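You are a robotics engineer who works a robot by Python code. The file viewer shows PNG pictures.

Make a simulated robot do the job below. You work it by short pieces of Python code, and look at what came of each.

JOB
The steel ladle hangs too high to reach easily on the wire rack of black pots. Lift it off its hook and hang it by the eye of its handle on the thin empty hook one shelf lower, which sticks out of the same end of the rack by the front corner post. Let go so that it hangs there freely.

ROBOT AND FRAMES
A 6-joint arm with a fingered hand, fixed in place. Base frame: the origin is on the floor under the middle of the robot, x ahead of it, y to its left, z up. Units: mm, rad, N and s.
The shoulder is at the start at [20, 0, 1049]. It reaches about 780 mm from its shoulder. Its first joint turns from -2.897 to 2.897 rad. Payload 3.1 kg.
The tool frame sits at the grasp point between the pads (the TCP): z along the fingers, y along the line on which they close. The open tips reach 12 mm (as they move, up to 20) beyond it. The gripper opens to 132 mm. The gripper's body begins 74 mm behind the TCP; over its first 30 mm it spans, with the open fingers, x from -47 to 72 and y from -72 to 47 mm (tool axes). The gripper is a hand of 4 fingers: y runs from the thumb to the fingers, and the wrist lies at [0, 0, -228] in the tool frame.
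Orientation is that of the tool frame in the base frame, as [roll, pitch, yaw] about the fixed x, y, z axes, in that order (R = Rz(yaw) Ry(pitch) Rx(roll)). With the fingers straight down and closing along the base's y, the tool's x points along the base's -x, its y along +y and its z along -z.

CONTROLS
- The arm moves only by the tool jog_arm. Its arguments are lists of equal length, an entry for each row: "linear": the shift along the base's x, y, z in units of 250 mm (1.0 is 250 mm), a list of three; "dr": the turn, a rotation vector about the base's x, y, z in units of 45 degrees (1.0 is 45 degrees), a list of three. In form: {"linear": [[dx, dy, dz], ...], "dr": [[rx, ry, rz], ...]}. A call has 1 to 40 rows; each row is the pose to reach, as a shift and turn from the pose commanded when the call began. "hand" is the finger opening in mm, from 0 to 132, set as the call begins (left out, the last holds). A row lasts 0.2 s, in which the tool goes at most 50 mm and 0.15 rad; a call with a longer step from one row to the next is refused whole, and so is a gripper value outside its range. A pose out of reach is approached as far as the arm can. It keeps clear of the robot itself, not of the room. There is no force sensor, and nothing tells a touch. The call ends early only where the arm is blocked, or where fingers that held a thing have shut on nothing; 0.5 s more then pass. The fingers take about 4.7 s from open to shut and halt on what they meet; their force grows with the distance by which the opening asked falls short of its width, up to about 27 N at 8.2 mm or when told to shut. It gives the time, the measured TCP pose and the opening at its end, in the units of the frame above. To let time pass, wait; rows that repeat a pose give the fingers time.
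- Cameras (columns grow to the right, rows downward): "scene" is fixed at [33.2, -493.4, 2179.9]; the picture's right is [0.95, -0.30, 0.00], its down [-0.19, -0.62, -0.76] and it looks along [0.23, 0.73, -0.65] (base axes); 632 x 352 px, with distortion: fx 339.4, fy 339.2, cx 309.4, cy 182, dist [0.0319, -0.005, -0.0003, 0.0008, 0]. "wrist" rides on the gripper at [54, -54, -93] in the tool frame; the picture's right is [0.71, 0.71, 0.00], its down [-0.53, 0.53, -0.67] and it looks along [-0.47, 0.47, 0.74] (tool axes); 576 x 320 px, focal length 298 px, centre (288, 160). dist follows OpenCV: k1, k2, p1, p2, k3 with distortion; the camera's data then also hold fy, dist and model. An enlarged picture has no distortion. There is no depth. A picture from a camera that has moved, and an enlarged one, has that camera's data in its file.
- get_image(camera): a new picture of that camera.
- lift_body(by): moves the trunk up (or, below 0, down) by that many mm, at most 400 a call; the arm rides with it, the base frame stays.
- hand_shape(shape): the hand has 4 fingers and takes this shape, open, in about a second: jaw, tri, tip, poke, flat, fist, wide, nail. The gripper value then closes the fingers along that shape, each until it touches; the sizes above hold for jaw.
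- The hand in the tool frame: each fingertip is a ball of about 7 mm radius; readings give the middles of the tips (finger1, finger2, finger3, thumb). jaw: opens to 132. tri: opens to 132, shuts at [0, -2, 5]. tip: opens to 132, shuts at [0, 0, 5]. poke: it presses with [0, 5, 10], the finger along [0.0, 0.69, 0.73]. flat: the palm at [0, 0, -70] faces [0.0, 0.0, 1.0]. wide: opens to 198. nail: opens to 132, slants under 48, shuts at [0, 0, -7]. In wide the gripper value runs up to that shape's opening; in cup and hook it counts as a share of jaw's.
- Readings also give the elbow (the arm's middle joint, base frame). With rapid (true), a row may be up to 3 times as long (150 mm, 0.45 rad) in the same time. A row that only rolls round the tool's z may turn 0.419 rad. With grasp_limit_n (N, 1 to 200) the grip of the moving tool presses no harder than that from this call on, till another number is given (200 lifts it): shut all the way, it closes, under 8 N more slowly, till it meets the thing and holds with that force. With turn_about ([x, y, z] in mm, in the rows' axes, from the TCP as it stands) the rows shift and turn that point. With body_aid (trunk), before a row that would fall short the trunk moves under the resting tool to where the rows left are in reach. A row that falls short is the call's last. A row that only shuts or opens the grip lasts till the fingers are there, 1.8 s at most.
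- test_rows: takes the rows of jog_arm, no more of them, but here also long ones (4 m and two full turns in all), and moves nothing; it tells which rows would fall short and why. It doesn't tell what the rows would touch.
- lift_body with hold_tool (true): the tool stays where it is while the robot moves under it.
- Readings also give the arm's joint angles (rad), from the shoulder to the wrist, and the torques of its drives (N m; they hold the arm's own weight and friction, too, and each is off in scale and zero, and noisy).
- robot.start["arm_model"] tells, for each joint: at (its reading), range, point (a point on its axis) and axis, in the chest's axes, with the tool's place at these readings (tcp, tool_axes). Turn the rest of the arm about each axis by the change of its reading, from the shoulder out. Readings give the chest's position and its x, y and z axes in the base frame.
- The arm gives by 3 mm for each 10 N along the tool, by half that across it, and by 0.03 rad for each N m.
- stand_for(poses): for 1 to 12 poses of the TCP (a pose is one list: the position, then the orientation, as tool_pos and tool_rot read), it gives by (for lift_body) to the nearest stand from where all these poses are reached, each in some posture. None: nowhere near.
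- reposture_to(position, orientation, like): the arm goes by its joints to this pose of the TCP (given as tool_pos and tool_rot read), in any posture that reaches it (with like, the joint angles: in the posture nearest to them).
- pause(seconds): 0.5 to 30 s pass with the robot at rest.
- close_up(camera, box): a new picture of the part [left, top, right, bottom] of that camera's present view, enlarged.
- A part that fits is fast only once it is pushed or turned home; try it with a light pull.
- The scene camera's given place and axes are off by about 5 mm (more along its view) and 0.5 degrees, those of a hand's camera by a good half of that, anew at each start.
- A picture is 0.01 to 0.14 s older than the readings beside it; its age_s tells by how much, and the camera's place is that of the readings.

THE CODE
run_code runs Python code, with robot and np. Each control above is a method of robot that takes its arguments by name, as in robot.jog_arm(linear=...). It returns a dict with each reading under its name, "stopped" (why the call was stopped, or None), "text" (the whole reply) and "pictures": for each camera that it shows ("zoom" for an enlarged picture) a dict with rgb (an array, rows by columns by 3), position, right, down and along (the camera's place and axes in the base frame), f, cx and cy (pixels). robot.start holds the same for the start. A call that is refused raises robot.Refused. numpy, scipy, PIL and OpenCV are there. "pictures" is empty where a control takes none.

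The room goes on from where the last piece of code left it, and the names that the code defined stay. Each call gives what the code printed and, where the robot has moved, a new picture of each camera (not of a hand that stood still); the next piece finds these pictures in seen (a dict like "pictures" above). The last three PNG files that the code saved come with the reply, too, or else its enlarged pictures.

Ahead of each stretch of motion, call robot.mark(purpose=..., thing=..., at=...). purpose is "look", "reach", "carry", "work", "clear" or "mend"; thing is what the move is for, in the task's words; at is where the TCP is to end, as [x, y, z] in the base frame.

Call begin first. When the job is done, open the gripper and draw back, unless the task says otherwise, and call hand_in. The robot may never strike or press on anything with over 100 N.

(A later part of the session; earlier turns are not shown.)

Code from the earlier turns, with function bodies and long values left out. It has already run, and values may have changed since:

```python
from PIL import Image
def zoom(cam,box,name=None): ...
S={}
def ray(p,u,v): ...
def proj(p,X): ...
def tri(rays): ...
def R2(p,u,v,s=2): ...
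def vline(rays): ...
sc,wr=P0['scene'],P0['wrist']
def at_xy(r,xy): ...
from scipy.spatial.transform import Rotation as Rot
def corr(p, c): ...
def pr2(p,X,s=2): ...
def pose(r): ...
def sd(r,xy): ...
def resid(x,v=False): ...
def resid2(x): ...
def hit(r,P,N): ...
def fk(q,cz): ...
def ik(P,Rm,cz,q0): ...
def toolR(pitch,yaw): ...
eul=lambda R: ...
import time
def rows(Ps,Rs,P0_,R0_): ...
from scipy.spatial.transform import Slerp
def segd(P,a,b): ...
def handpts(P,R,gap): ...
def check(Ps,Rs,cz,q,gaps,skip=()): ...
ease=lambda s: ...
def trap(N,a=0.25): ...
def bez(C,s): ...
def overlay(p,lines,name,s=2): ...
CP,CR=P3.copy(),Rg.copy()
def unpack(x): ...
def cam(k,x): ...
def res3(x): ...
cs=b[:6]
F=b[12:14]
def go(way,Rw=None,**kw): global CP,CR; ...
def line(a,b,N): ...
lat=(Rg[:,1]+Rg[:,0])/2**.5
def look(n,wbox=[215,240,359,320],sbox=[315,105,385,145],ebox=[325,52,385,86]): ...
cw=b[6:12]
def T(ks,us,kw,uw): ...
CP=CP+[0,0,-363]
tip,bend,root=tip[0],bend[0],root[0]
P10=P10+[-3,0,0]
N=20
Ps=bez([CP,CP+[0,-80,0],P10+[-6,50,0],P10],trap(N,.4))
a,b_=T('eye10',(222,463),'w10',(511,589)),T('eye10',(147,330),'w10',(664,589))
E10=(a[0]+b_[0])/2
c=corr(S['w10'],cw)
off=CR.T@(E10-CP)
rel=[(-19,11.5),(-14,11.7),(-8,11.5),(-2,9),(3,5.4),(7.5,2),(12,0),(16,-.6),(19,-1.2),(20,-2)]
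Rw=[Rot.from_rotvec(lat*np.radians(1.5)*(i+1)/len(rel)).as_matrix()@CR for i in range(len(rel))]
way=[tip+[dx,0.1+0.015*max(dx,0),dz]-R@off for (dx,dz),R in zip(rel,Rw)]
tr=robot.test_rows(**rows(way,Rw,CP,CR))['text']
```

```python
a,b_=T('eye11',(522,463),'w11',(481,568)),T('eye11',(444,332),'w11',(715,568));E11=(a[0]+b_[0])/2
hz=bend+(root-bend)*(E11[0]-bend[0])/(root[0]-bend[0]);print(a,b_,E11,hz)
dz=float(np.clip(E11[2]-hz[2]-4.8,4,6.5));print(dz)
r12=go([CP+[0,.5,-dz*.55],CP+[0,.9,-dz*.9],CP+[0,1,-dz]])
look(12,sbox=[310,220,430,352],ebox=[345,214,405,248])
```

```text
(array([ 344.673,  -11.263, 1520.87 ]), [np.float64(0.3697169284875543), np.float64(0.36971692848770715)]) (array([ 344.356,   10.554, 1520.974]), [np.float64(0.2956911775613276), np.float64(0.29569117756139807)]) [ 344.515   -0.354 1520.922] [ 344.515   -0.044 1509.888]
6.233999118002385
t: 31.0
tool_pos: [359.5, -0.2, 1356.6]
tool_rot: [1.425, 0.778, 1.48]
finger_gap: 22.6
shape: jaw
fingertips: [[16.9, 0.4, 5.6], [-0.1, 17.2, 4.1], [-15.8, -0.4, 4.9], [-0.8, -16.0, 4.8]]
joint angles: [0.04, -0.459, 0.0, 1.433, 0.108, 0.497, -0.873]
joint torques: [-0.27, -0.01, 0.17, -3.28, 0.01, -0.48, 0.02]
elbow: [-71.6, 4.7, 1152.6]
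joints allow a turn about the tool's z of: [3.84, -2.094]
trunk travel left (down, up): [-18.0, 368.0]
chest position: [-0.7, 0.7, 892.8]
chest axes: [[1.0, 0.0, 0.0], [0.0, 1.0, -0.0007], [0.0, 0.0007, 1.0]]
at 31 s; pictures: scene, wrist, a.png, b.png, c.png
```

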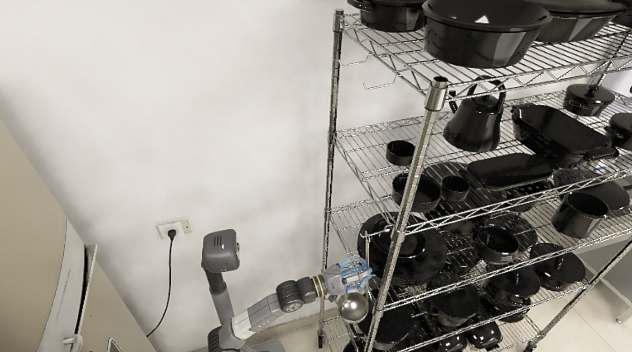

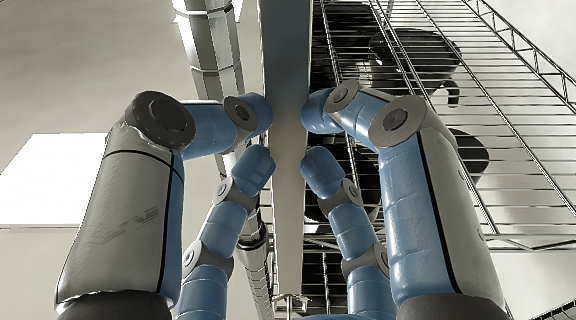

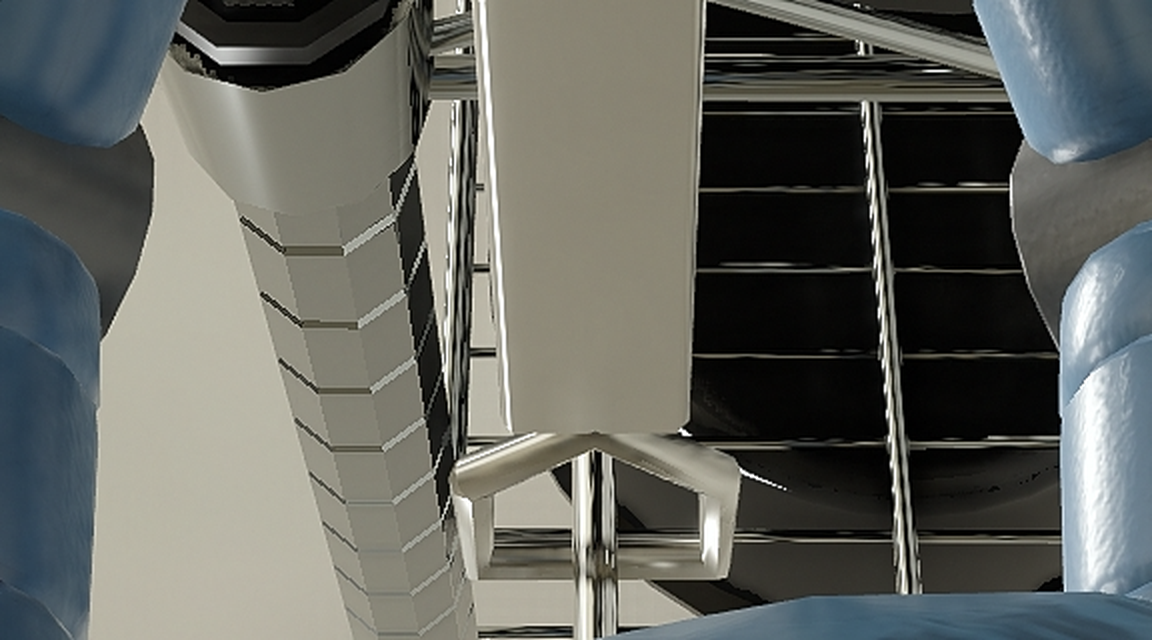

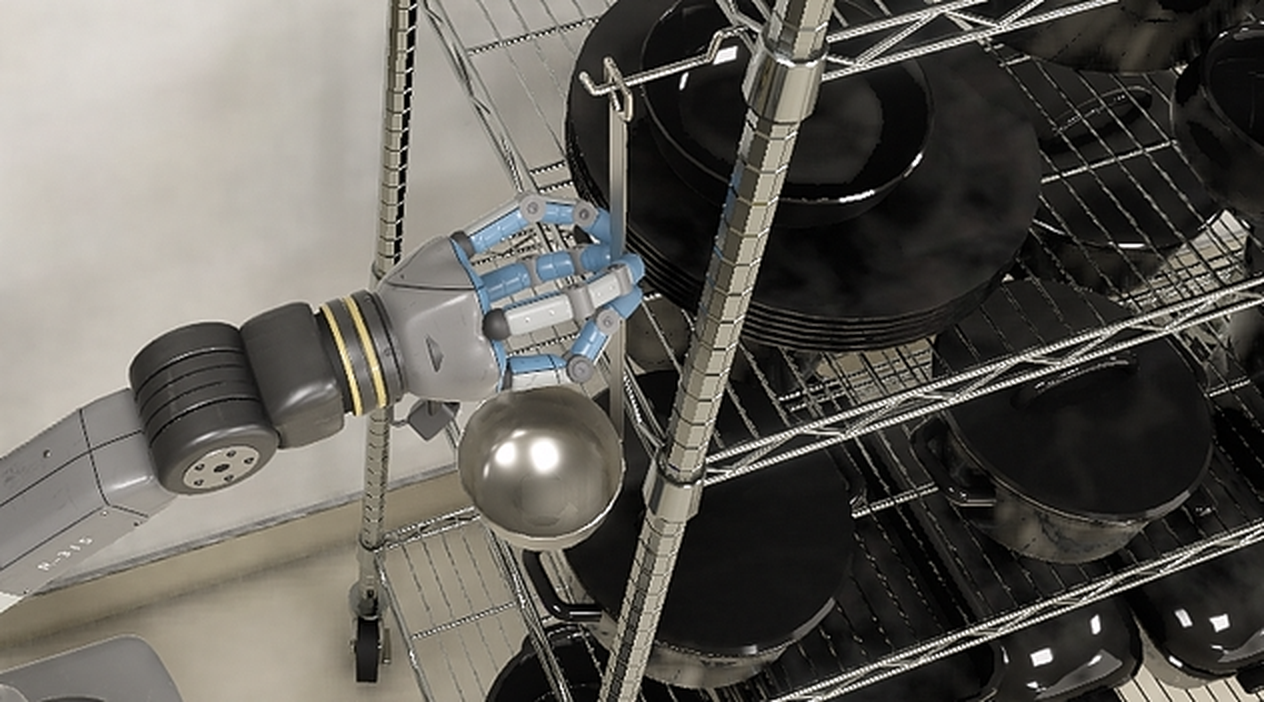

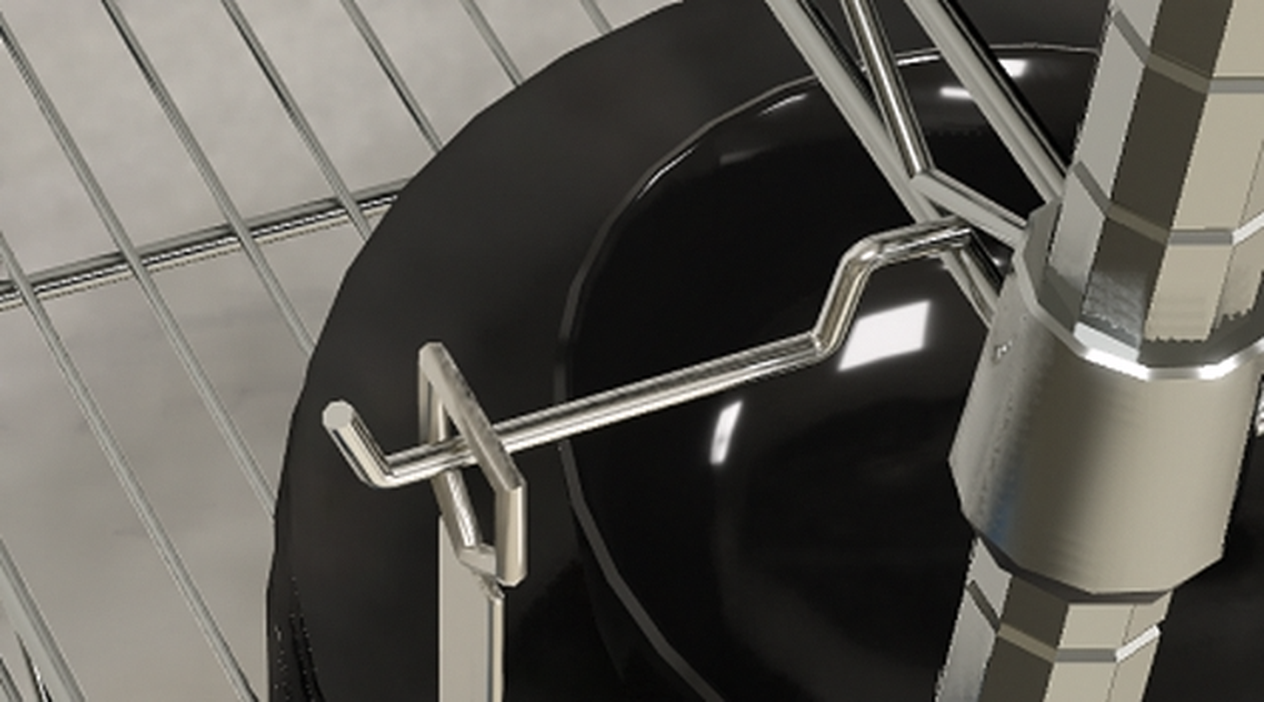

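```python
Pe=CP+[-92,0,-4];N=9
way=line(CP,Pe,N);Rw=Slerp([0,1],Rot.from_matrix([CR,toolR(np.radians(3),0)]))(trap(N,.35)).as_matrix()
check(way,Rw,892.8,np.array(r12['joint angles']),[70]*N,skip=('bowl','handle'))
tr=robot.test_rows(**rows(way,Rw,CP,CR))['text'];print(tr);assert tr.startswith('every')
robot.mark(purpose='clear',thing='steel ladle',at=[float(v) for v in Pe])
r13=go([CP],hand=52)
assert r13['finger_gap']>42
r14=go(way,Rw,hand=100)
look(14,wbox=[200,170,380,270],sbox=[310,220,430,352],ebox=[345,214,405,248])
```

```text
[ 359.   -0. 1357.] [ 0.03 -0.46  1.43  0.08  0.51 -0.85] dq 0.02 e 0.0 fpost 19 W [ 132.   -3. 1335.]
[ 351.   -0. 1356.] [ 0.03 -0.48  1.44  0.08  0.52 -0.85] dq 0.02 e 0.0 fpost 27 W [ 124.   -3. 1336.]
[ 339.   -0. 1356.] [ 0.03 -0.51  1.45  0.07  0.55 -0.84] dq 0.03 e 0.0 fpost 39 W [ 112.   -3. 1337.]
[ 323.   -0. 1355.] [ 0.02 -0.55  1.46  0.06  0.59 -0.83] dq 0.04 e 0.0 fpost 55 W [  96.   -2. 1337.]
[ 307.   -0. 1354.] [ 0.02 -0.59  1.47  0.05  0.62 -0.82] dq 0.04 e 0.0 fpost 71 W [  80.   -1. 1338.]
[ 292.   -0. 1354.] [ 0.02 -0.63  1.48  0.03  0.66 -0.81] dq 0.04 e 0.0 fpost 87 W [  64.   -1. 1339.]
[ 279.   -0. 1353.] [ 0.01 -0.66  1.48  0.02  0.69 -0.8 ] dq 0.03 e 0.0 fpost 100 W [  52.   -1. 1340.]
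[ 272.   -0. 1353.] [ 0.   -0.68  1.48  0.    0.71 -0.79] dq 0.02 e 0.0 fpost 108 W [  44.   -0. 1341.]
[ 269.   -0. 1353.] [-0.   -0.68  1.48 -0.    0.72 -0.78] dq 0.01 e 0.0 fpost 110 W [  42.   -0. 1341.]
every row is in reach
fingertips at the last pose, as now bent (base frame): [[274.0, 11.0, 1341.0], [272.0, 11.0, 1365.0], [273.0, -12.0, 1364.0], [273.0, -12.0, 1342.0]]
t: 32.2
tool_pos: [360.5, 0.1, 1356.3]
tool_rot: [1.43, 0.777, 1.485]
finger_gap: 54.1
shape: jaw
fingertips: [[33.0, -0.3, 5.3], [-0.4, 33.5, 5.3], [-33.8, 0.0, 4.7], [0.1, -32.6, 4.0]]
joint angles: [0.04, -0.457, 0.0, 1.431, 0.108, 0.499, -0.873]
joint torques: [-0.19, -0.78, 0.08, -3.5, 0.06, -0.82, 0.0]
elbow: [-71.6, 4.7, 1152.6]
joints allow a turn about the tool's z of: [3.84, -2.094]
trunk travel left (down, up): [-18.0, 368.0]
chest position: [-0.5, 0.7, 892.8]
chest axes: [[1.0, 0.0, -0.0002], [0.0, 1.0, -0.0007], [0.0002, 0.0007, 1.0]]
t: 34.5
tool_pos: [266.0, -1.6, 1352.3]
tool_rot: [1.488, 0.781, 1.515]
finger_gap: 97.3
shape: jaw
fingertips: [[56.3, -0.4, 5.7], [-0.6, 55.7, 5.3], [-54.9, 0.7, 4.6], [0.2, -56.2, 4.8]]
joint angles: [0.122, -0.691, 0.0, 1.485, 0.19, 0.726, -0.918]
joint torques: [-0.66, 2.7, 0.13, -3.25, 0.05, -0.72, 0.06]
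elbow: [-127.7, 18.4, 1125.2]
joints allow a turn about the tool's z of: [3.84, -2.269]
trunk travel left (down, up): [-18.0, 368.0]
chest position: [-0.8, 0.7, 892.8]
chest axes: [[1.0, 0.0, 0.0001], [0.0, 1.0, -0.0008], [-0.0001, 0.0008, 1.0]]
at 34 s; pictures: scene, wrist, a.png, b.png, c.png
```

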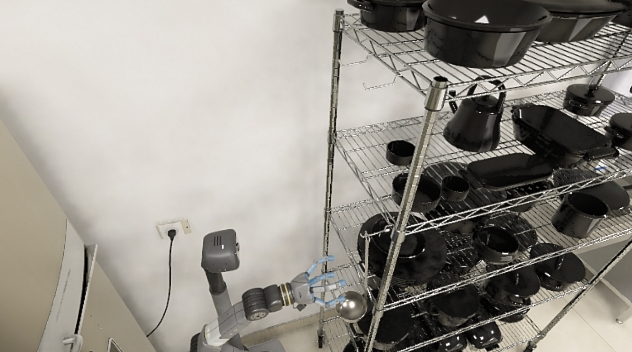

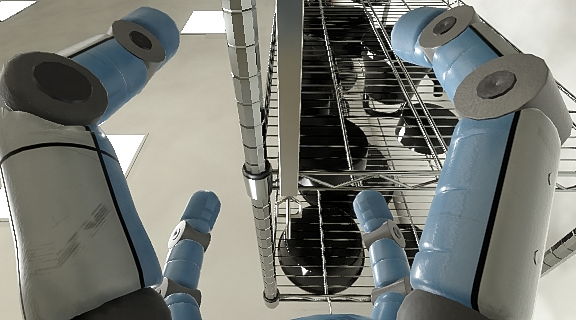

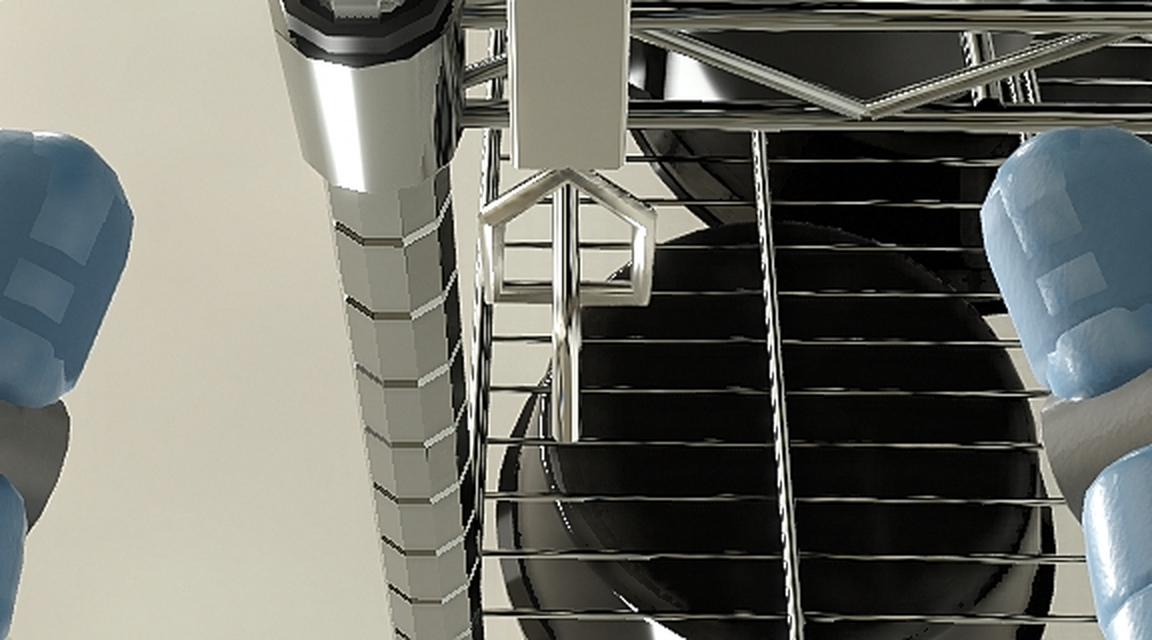

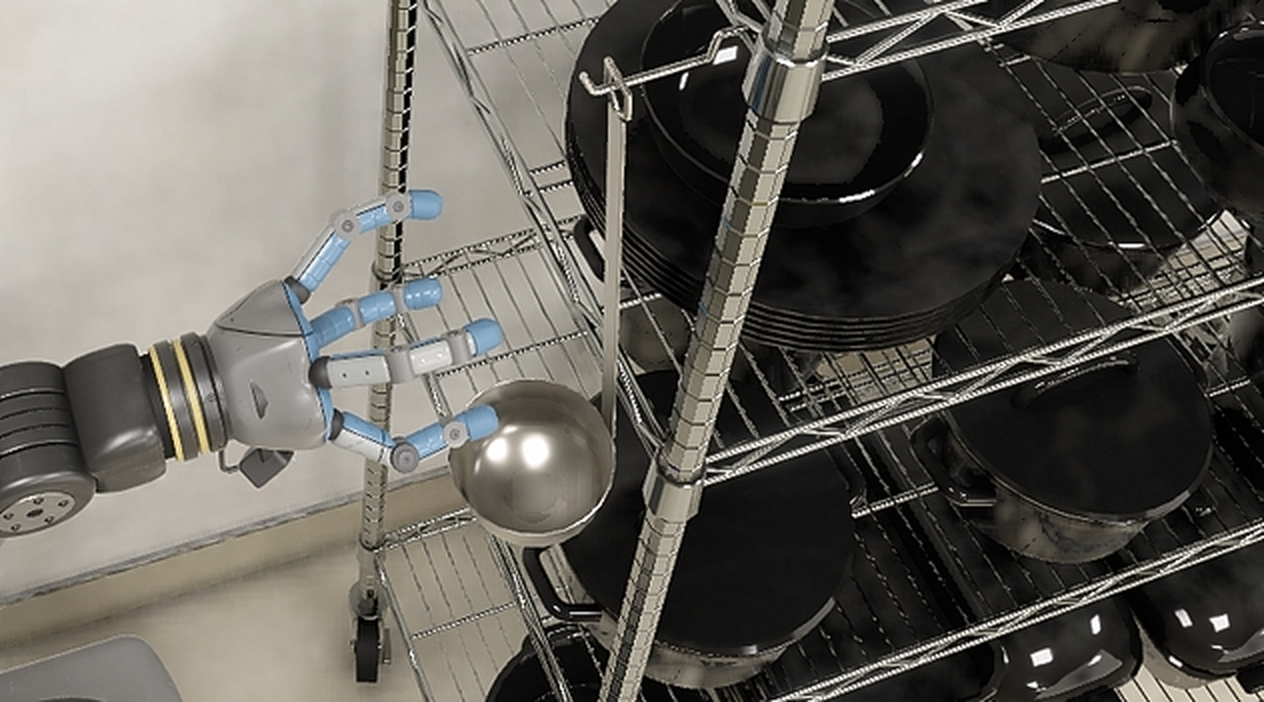

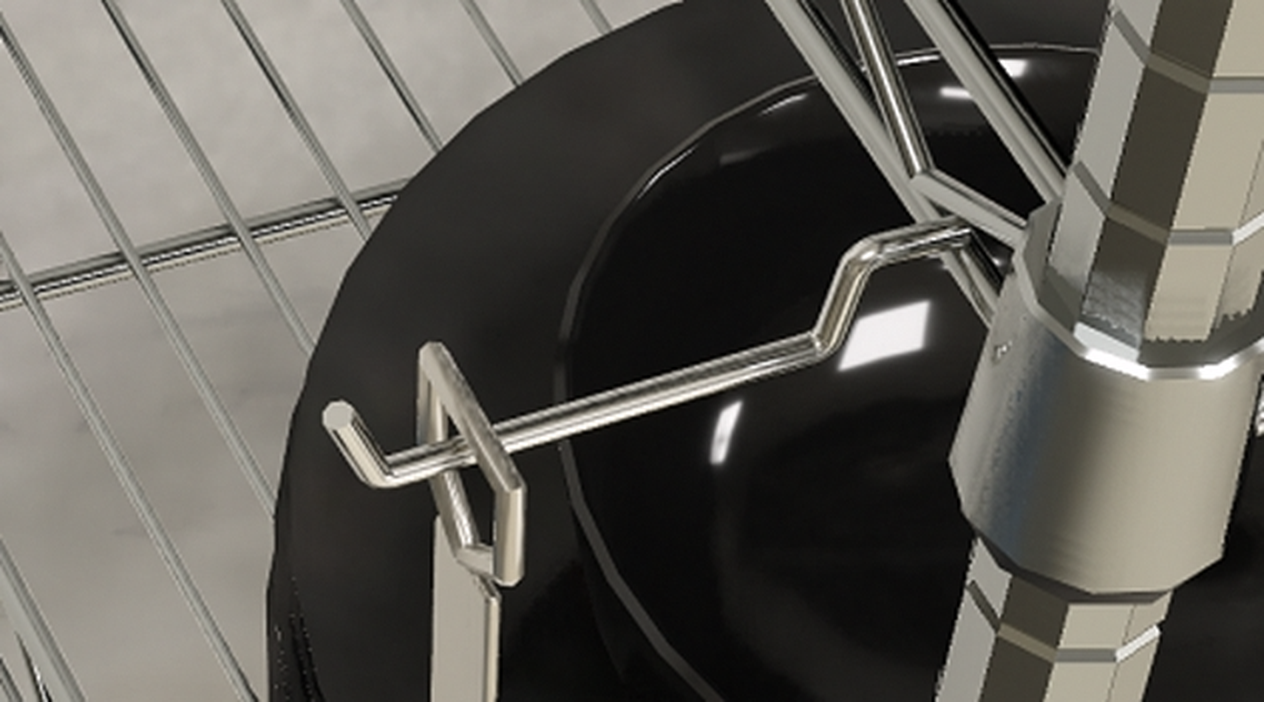

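```python
ims=[]
for i in range(4):
    z=robot.close_up(camera='scene',box=[325,285,395,325]);ims.append(z['pictures']['zoom']['rgb']);time.sleep(.3)
Image.fromarray(np.vstack([np.hstack(ims[:2]),np.hstack(ims[2:])])).save('a.png')
now=robot.get_image(camera='scene')['pictures']['scene']['rgb']
Image.fromarray(np.hstack([sc['rgb'][:,300:],now[:,300:]])).resize((1328,704),Image.LANCZOS).save('b.png')
```

```text
at 34 s; pictures: a.png, b.png
```

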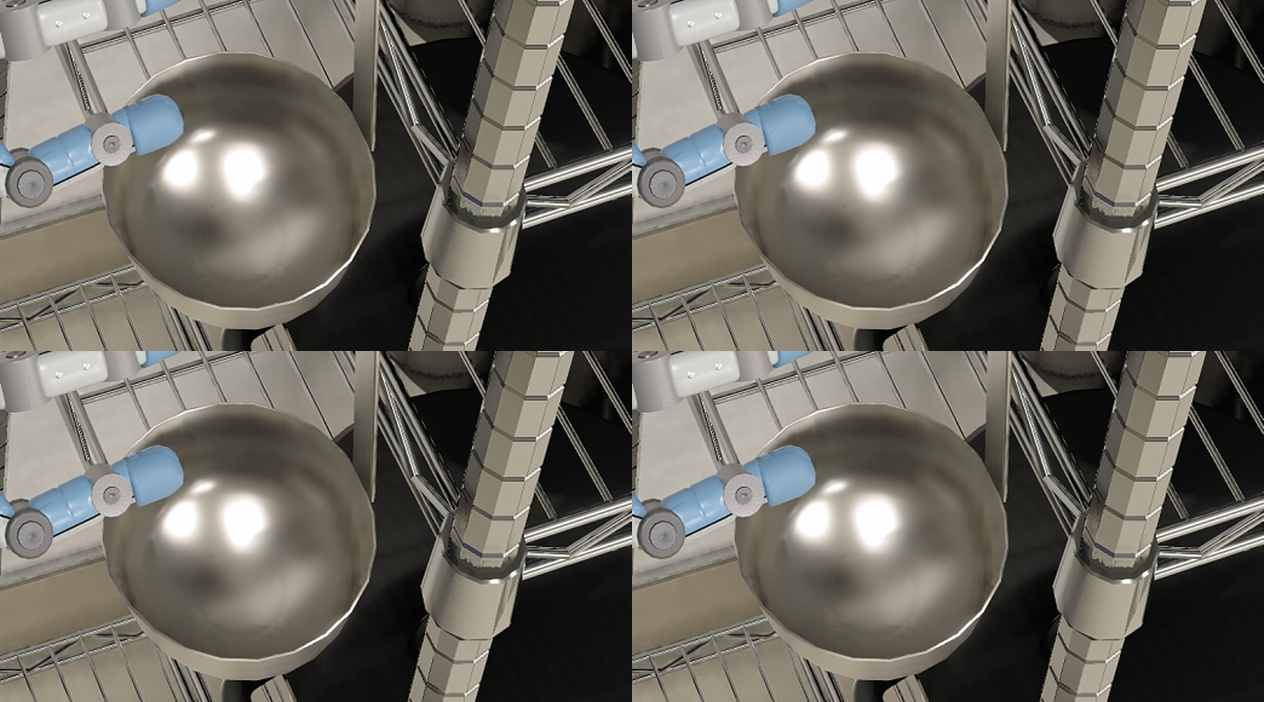

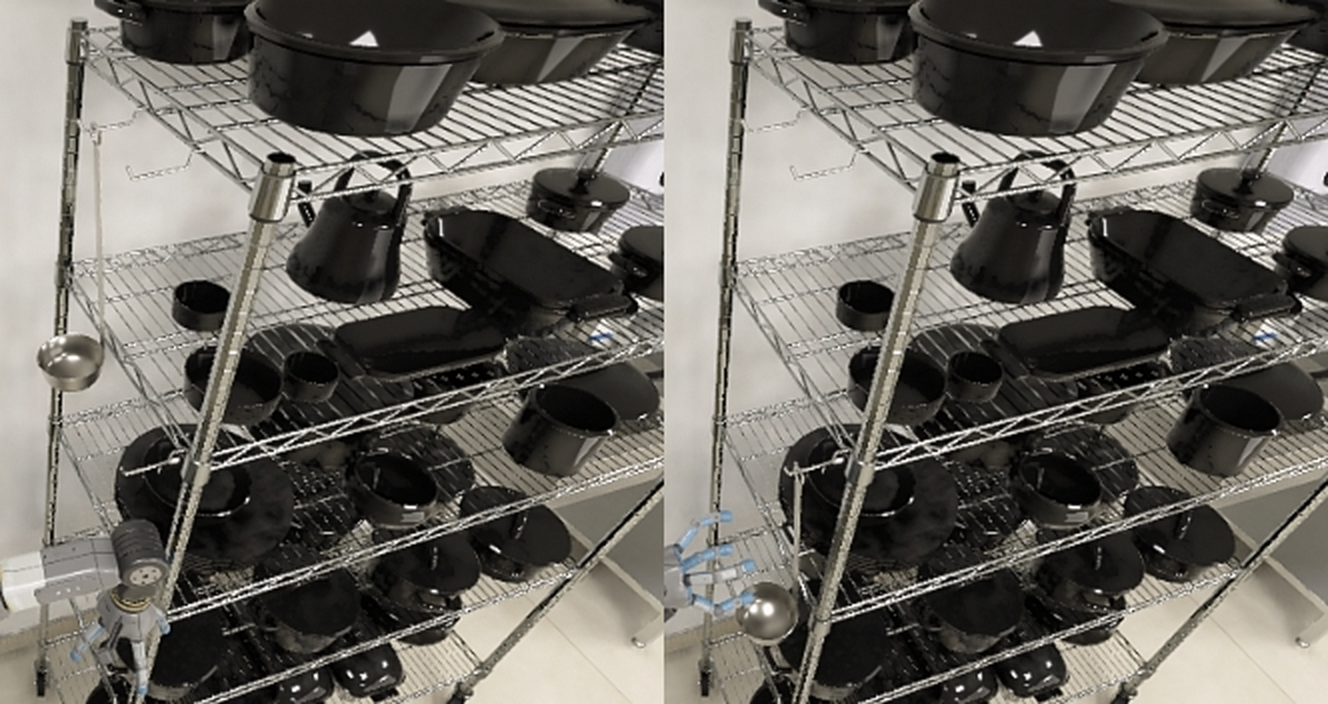

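```python
print(robot.pause(seconds=3)['t'])
look(15,wbox=[200,170,380,270],sbox=[310,220,430,352],ebox=[345,214,405,248])
```

```text
37.5
at 37 s; pictures: scene, wrist, a.png, b.png, c.png
```

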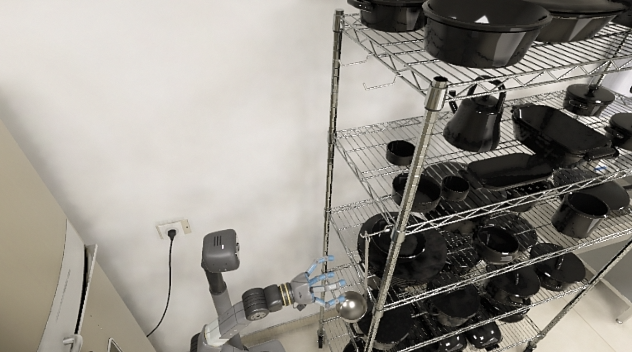

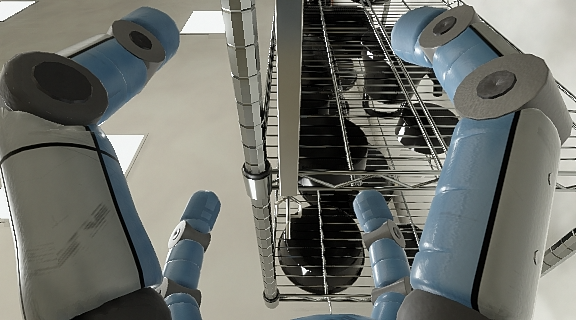

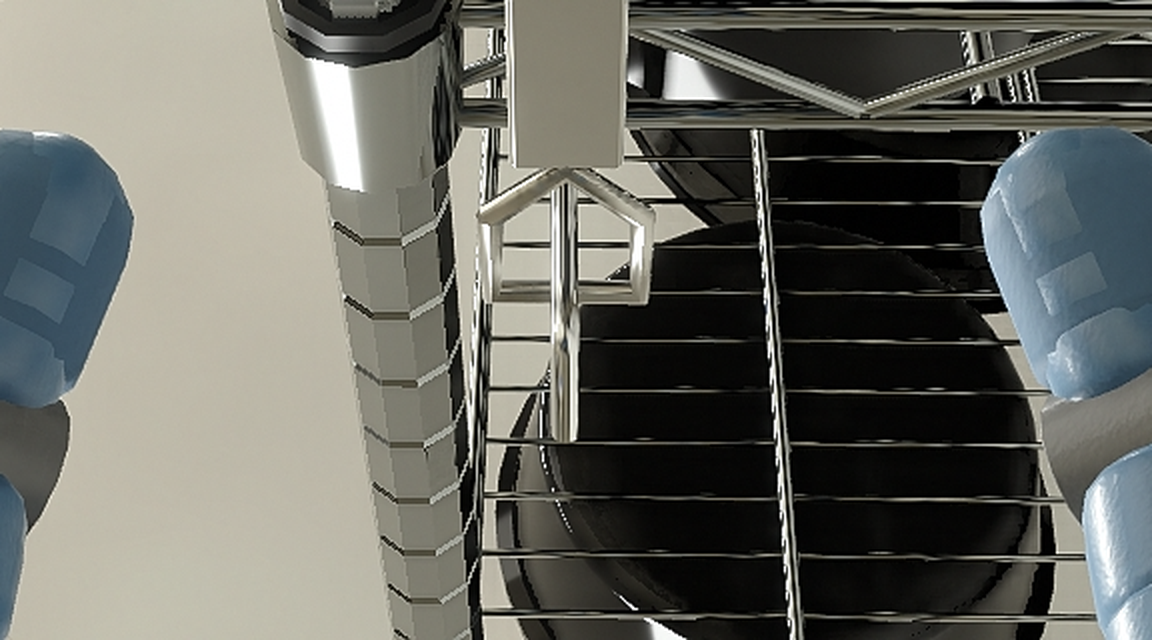

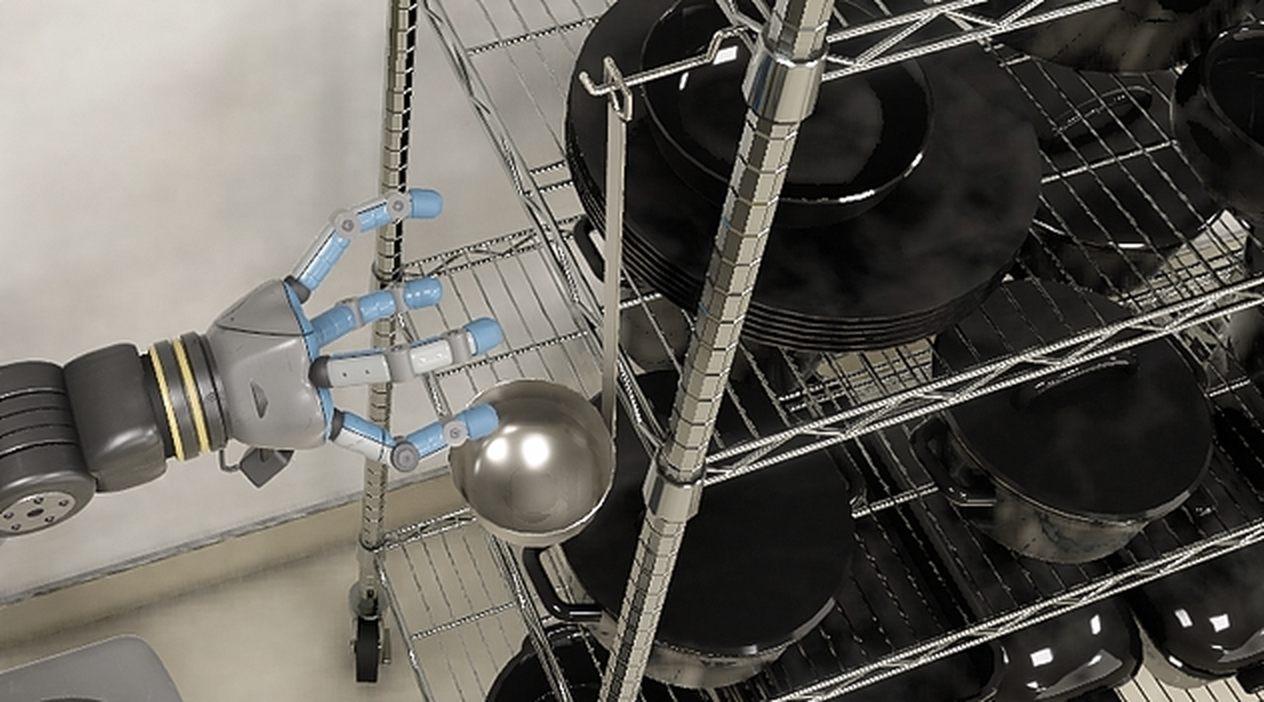

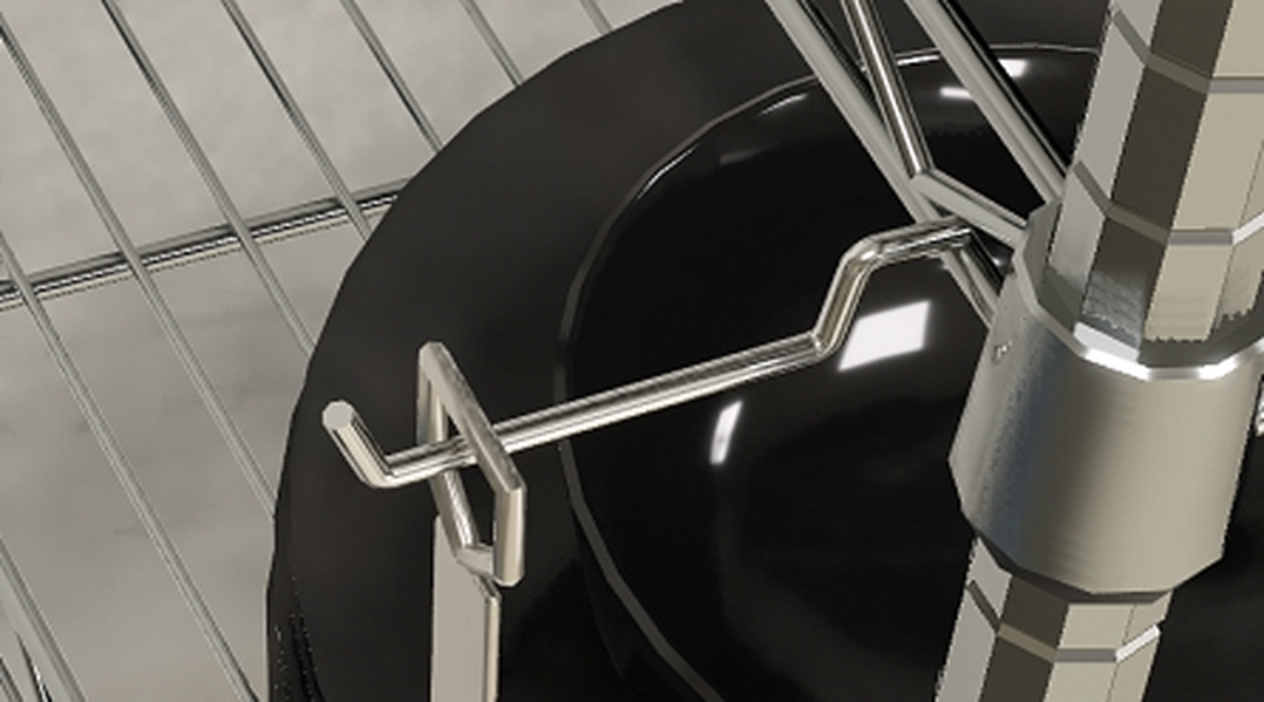

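Request:
hand_in()

```text
Handed in.
```

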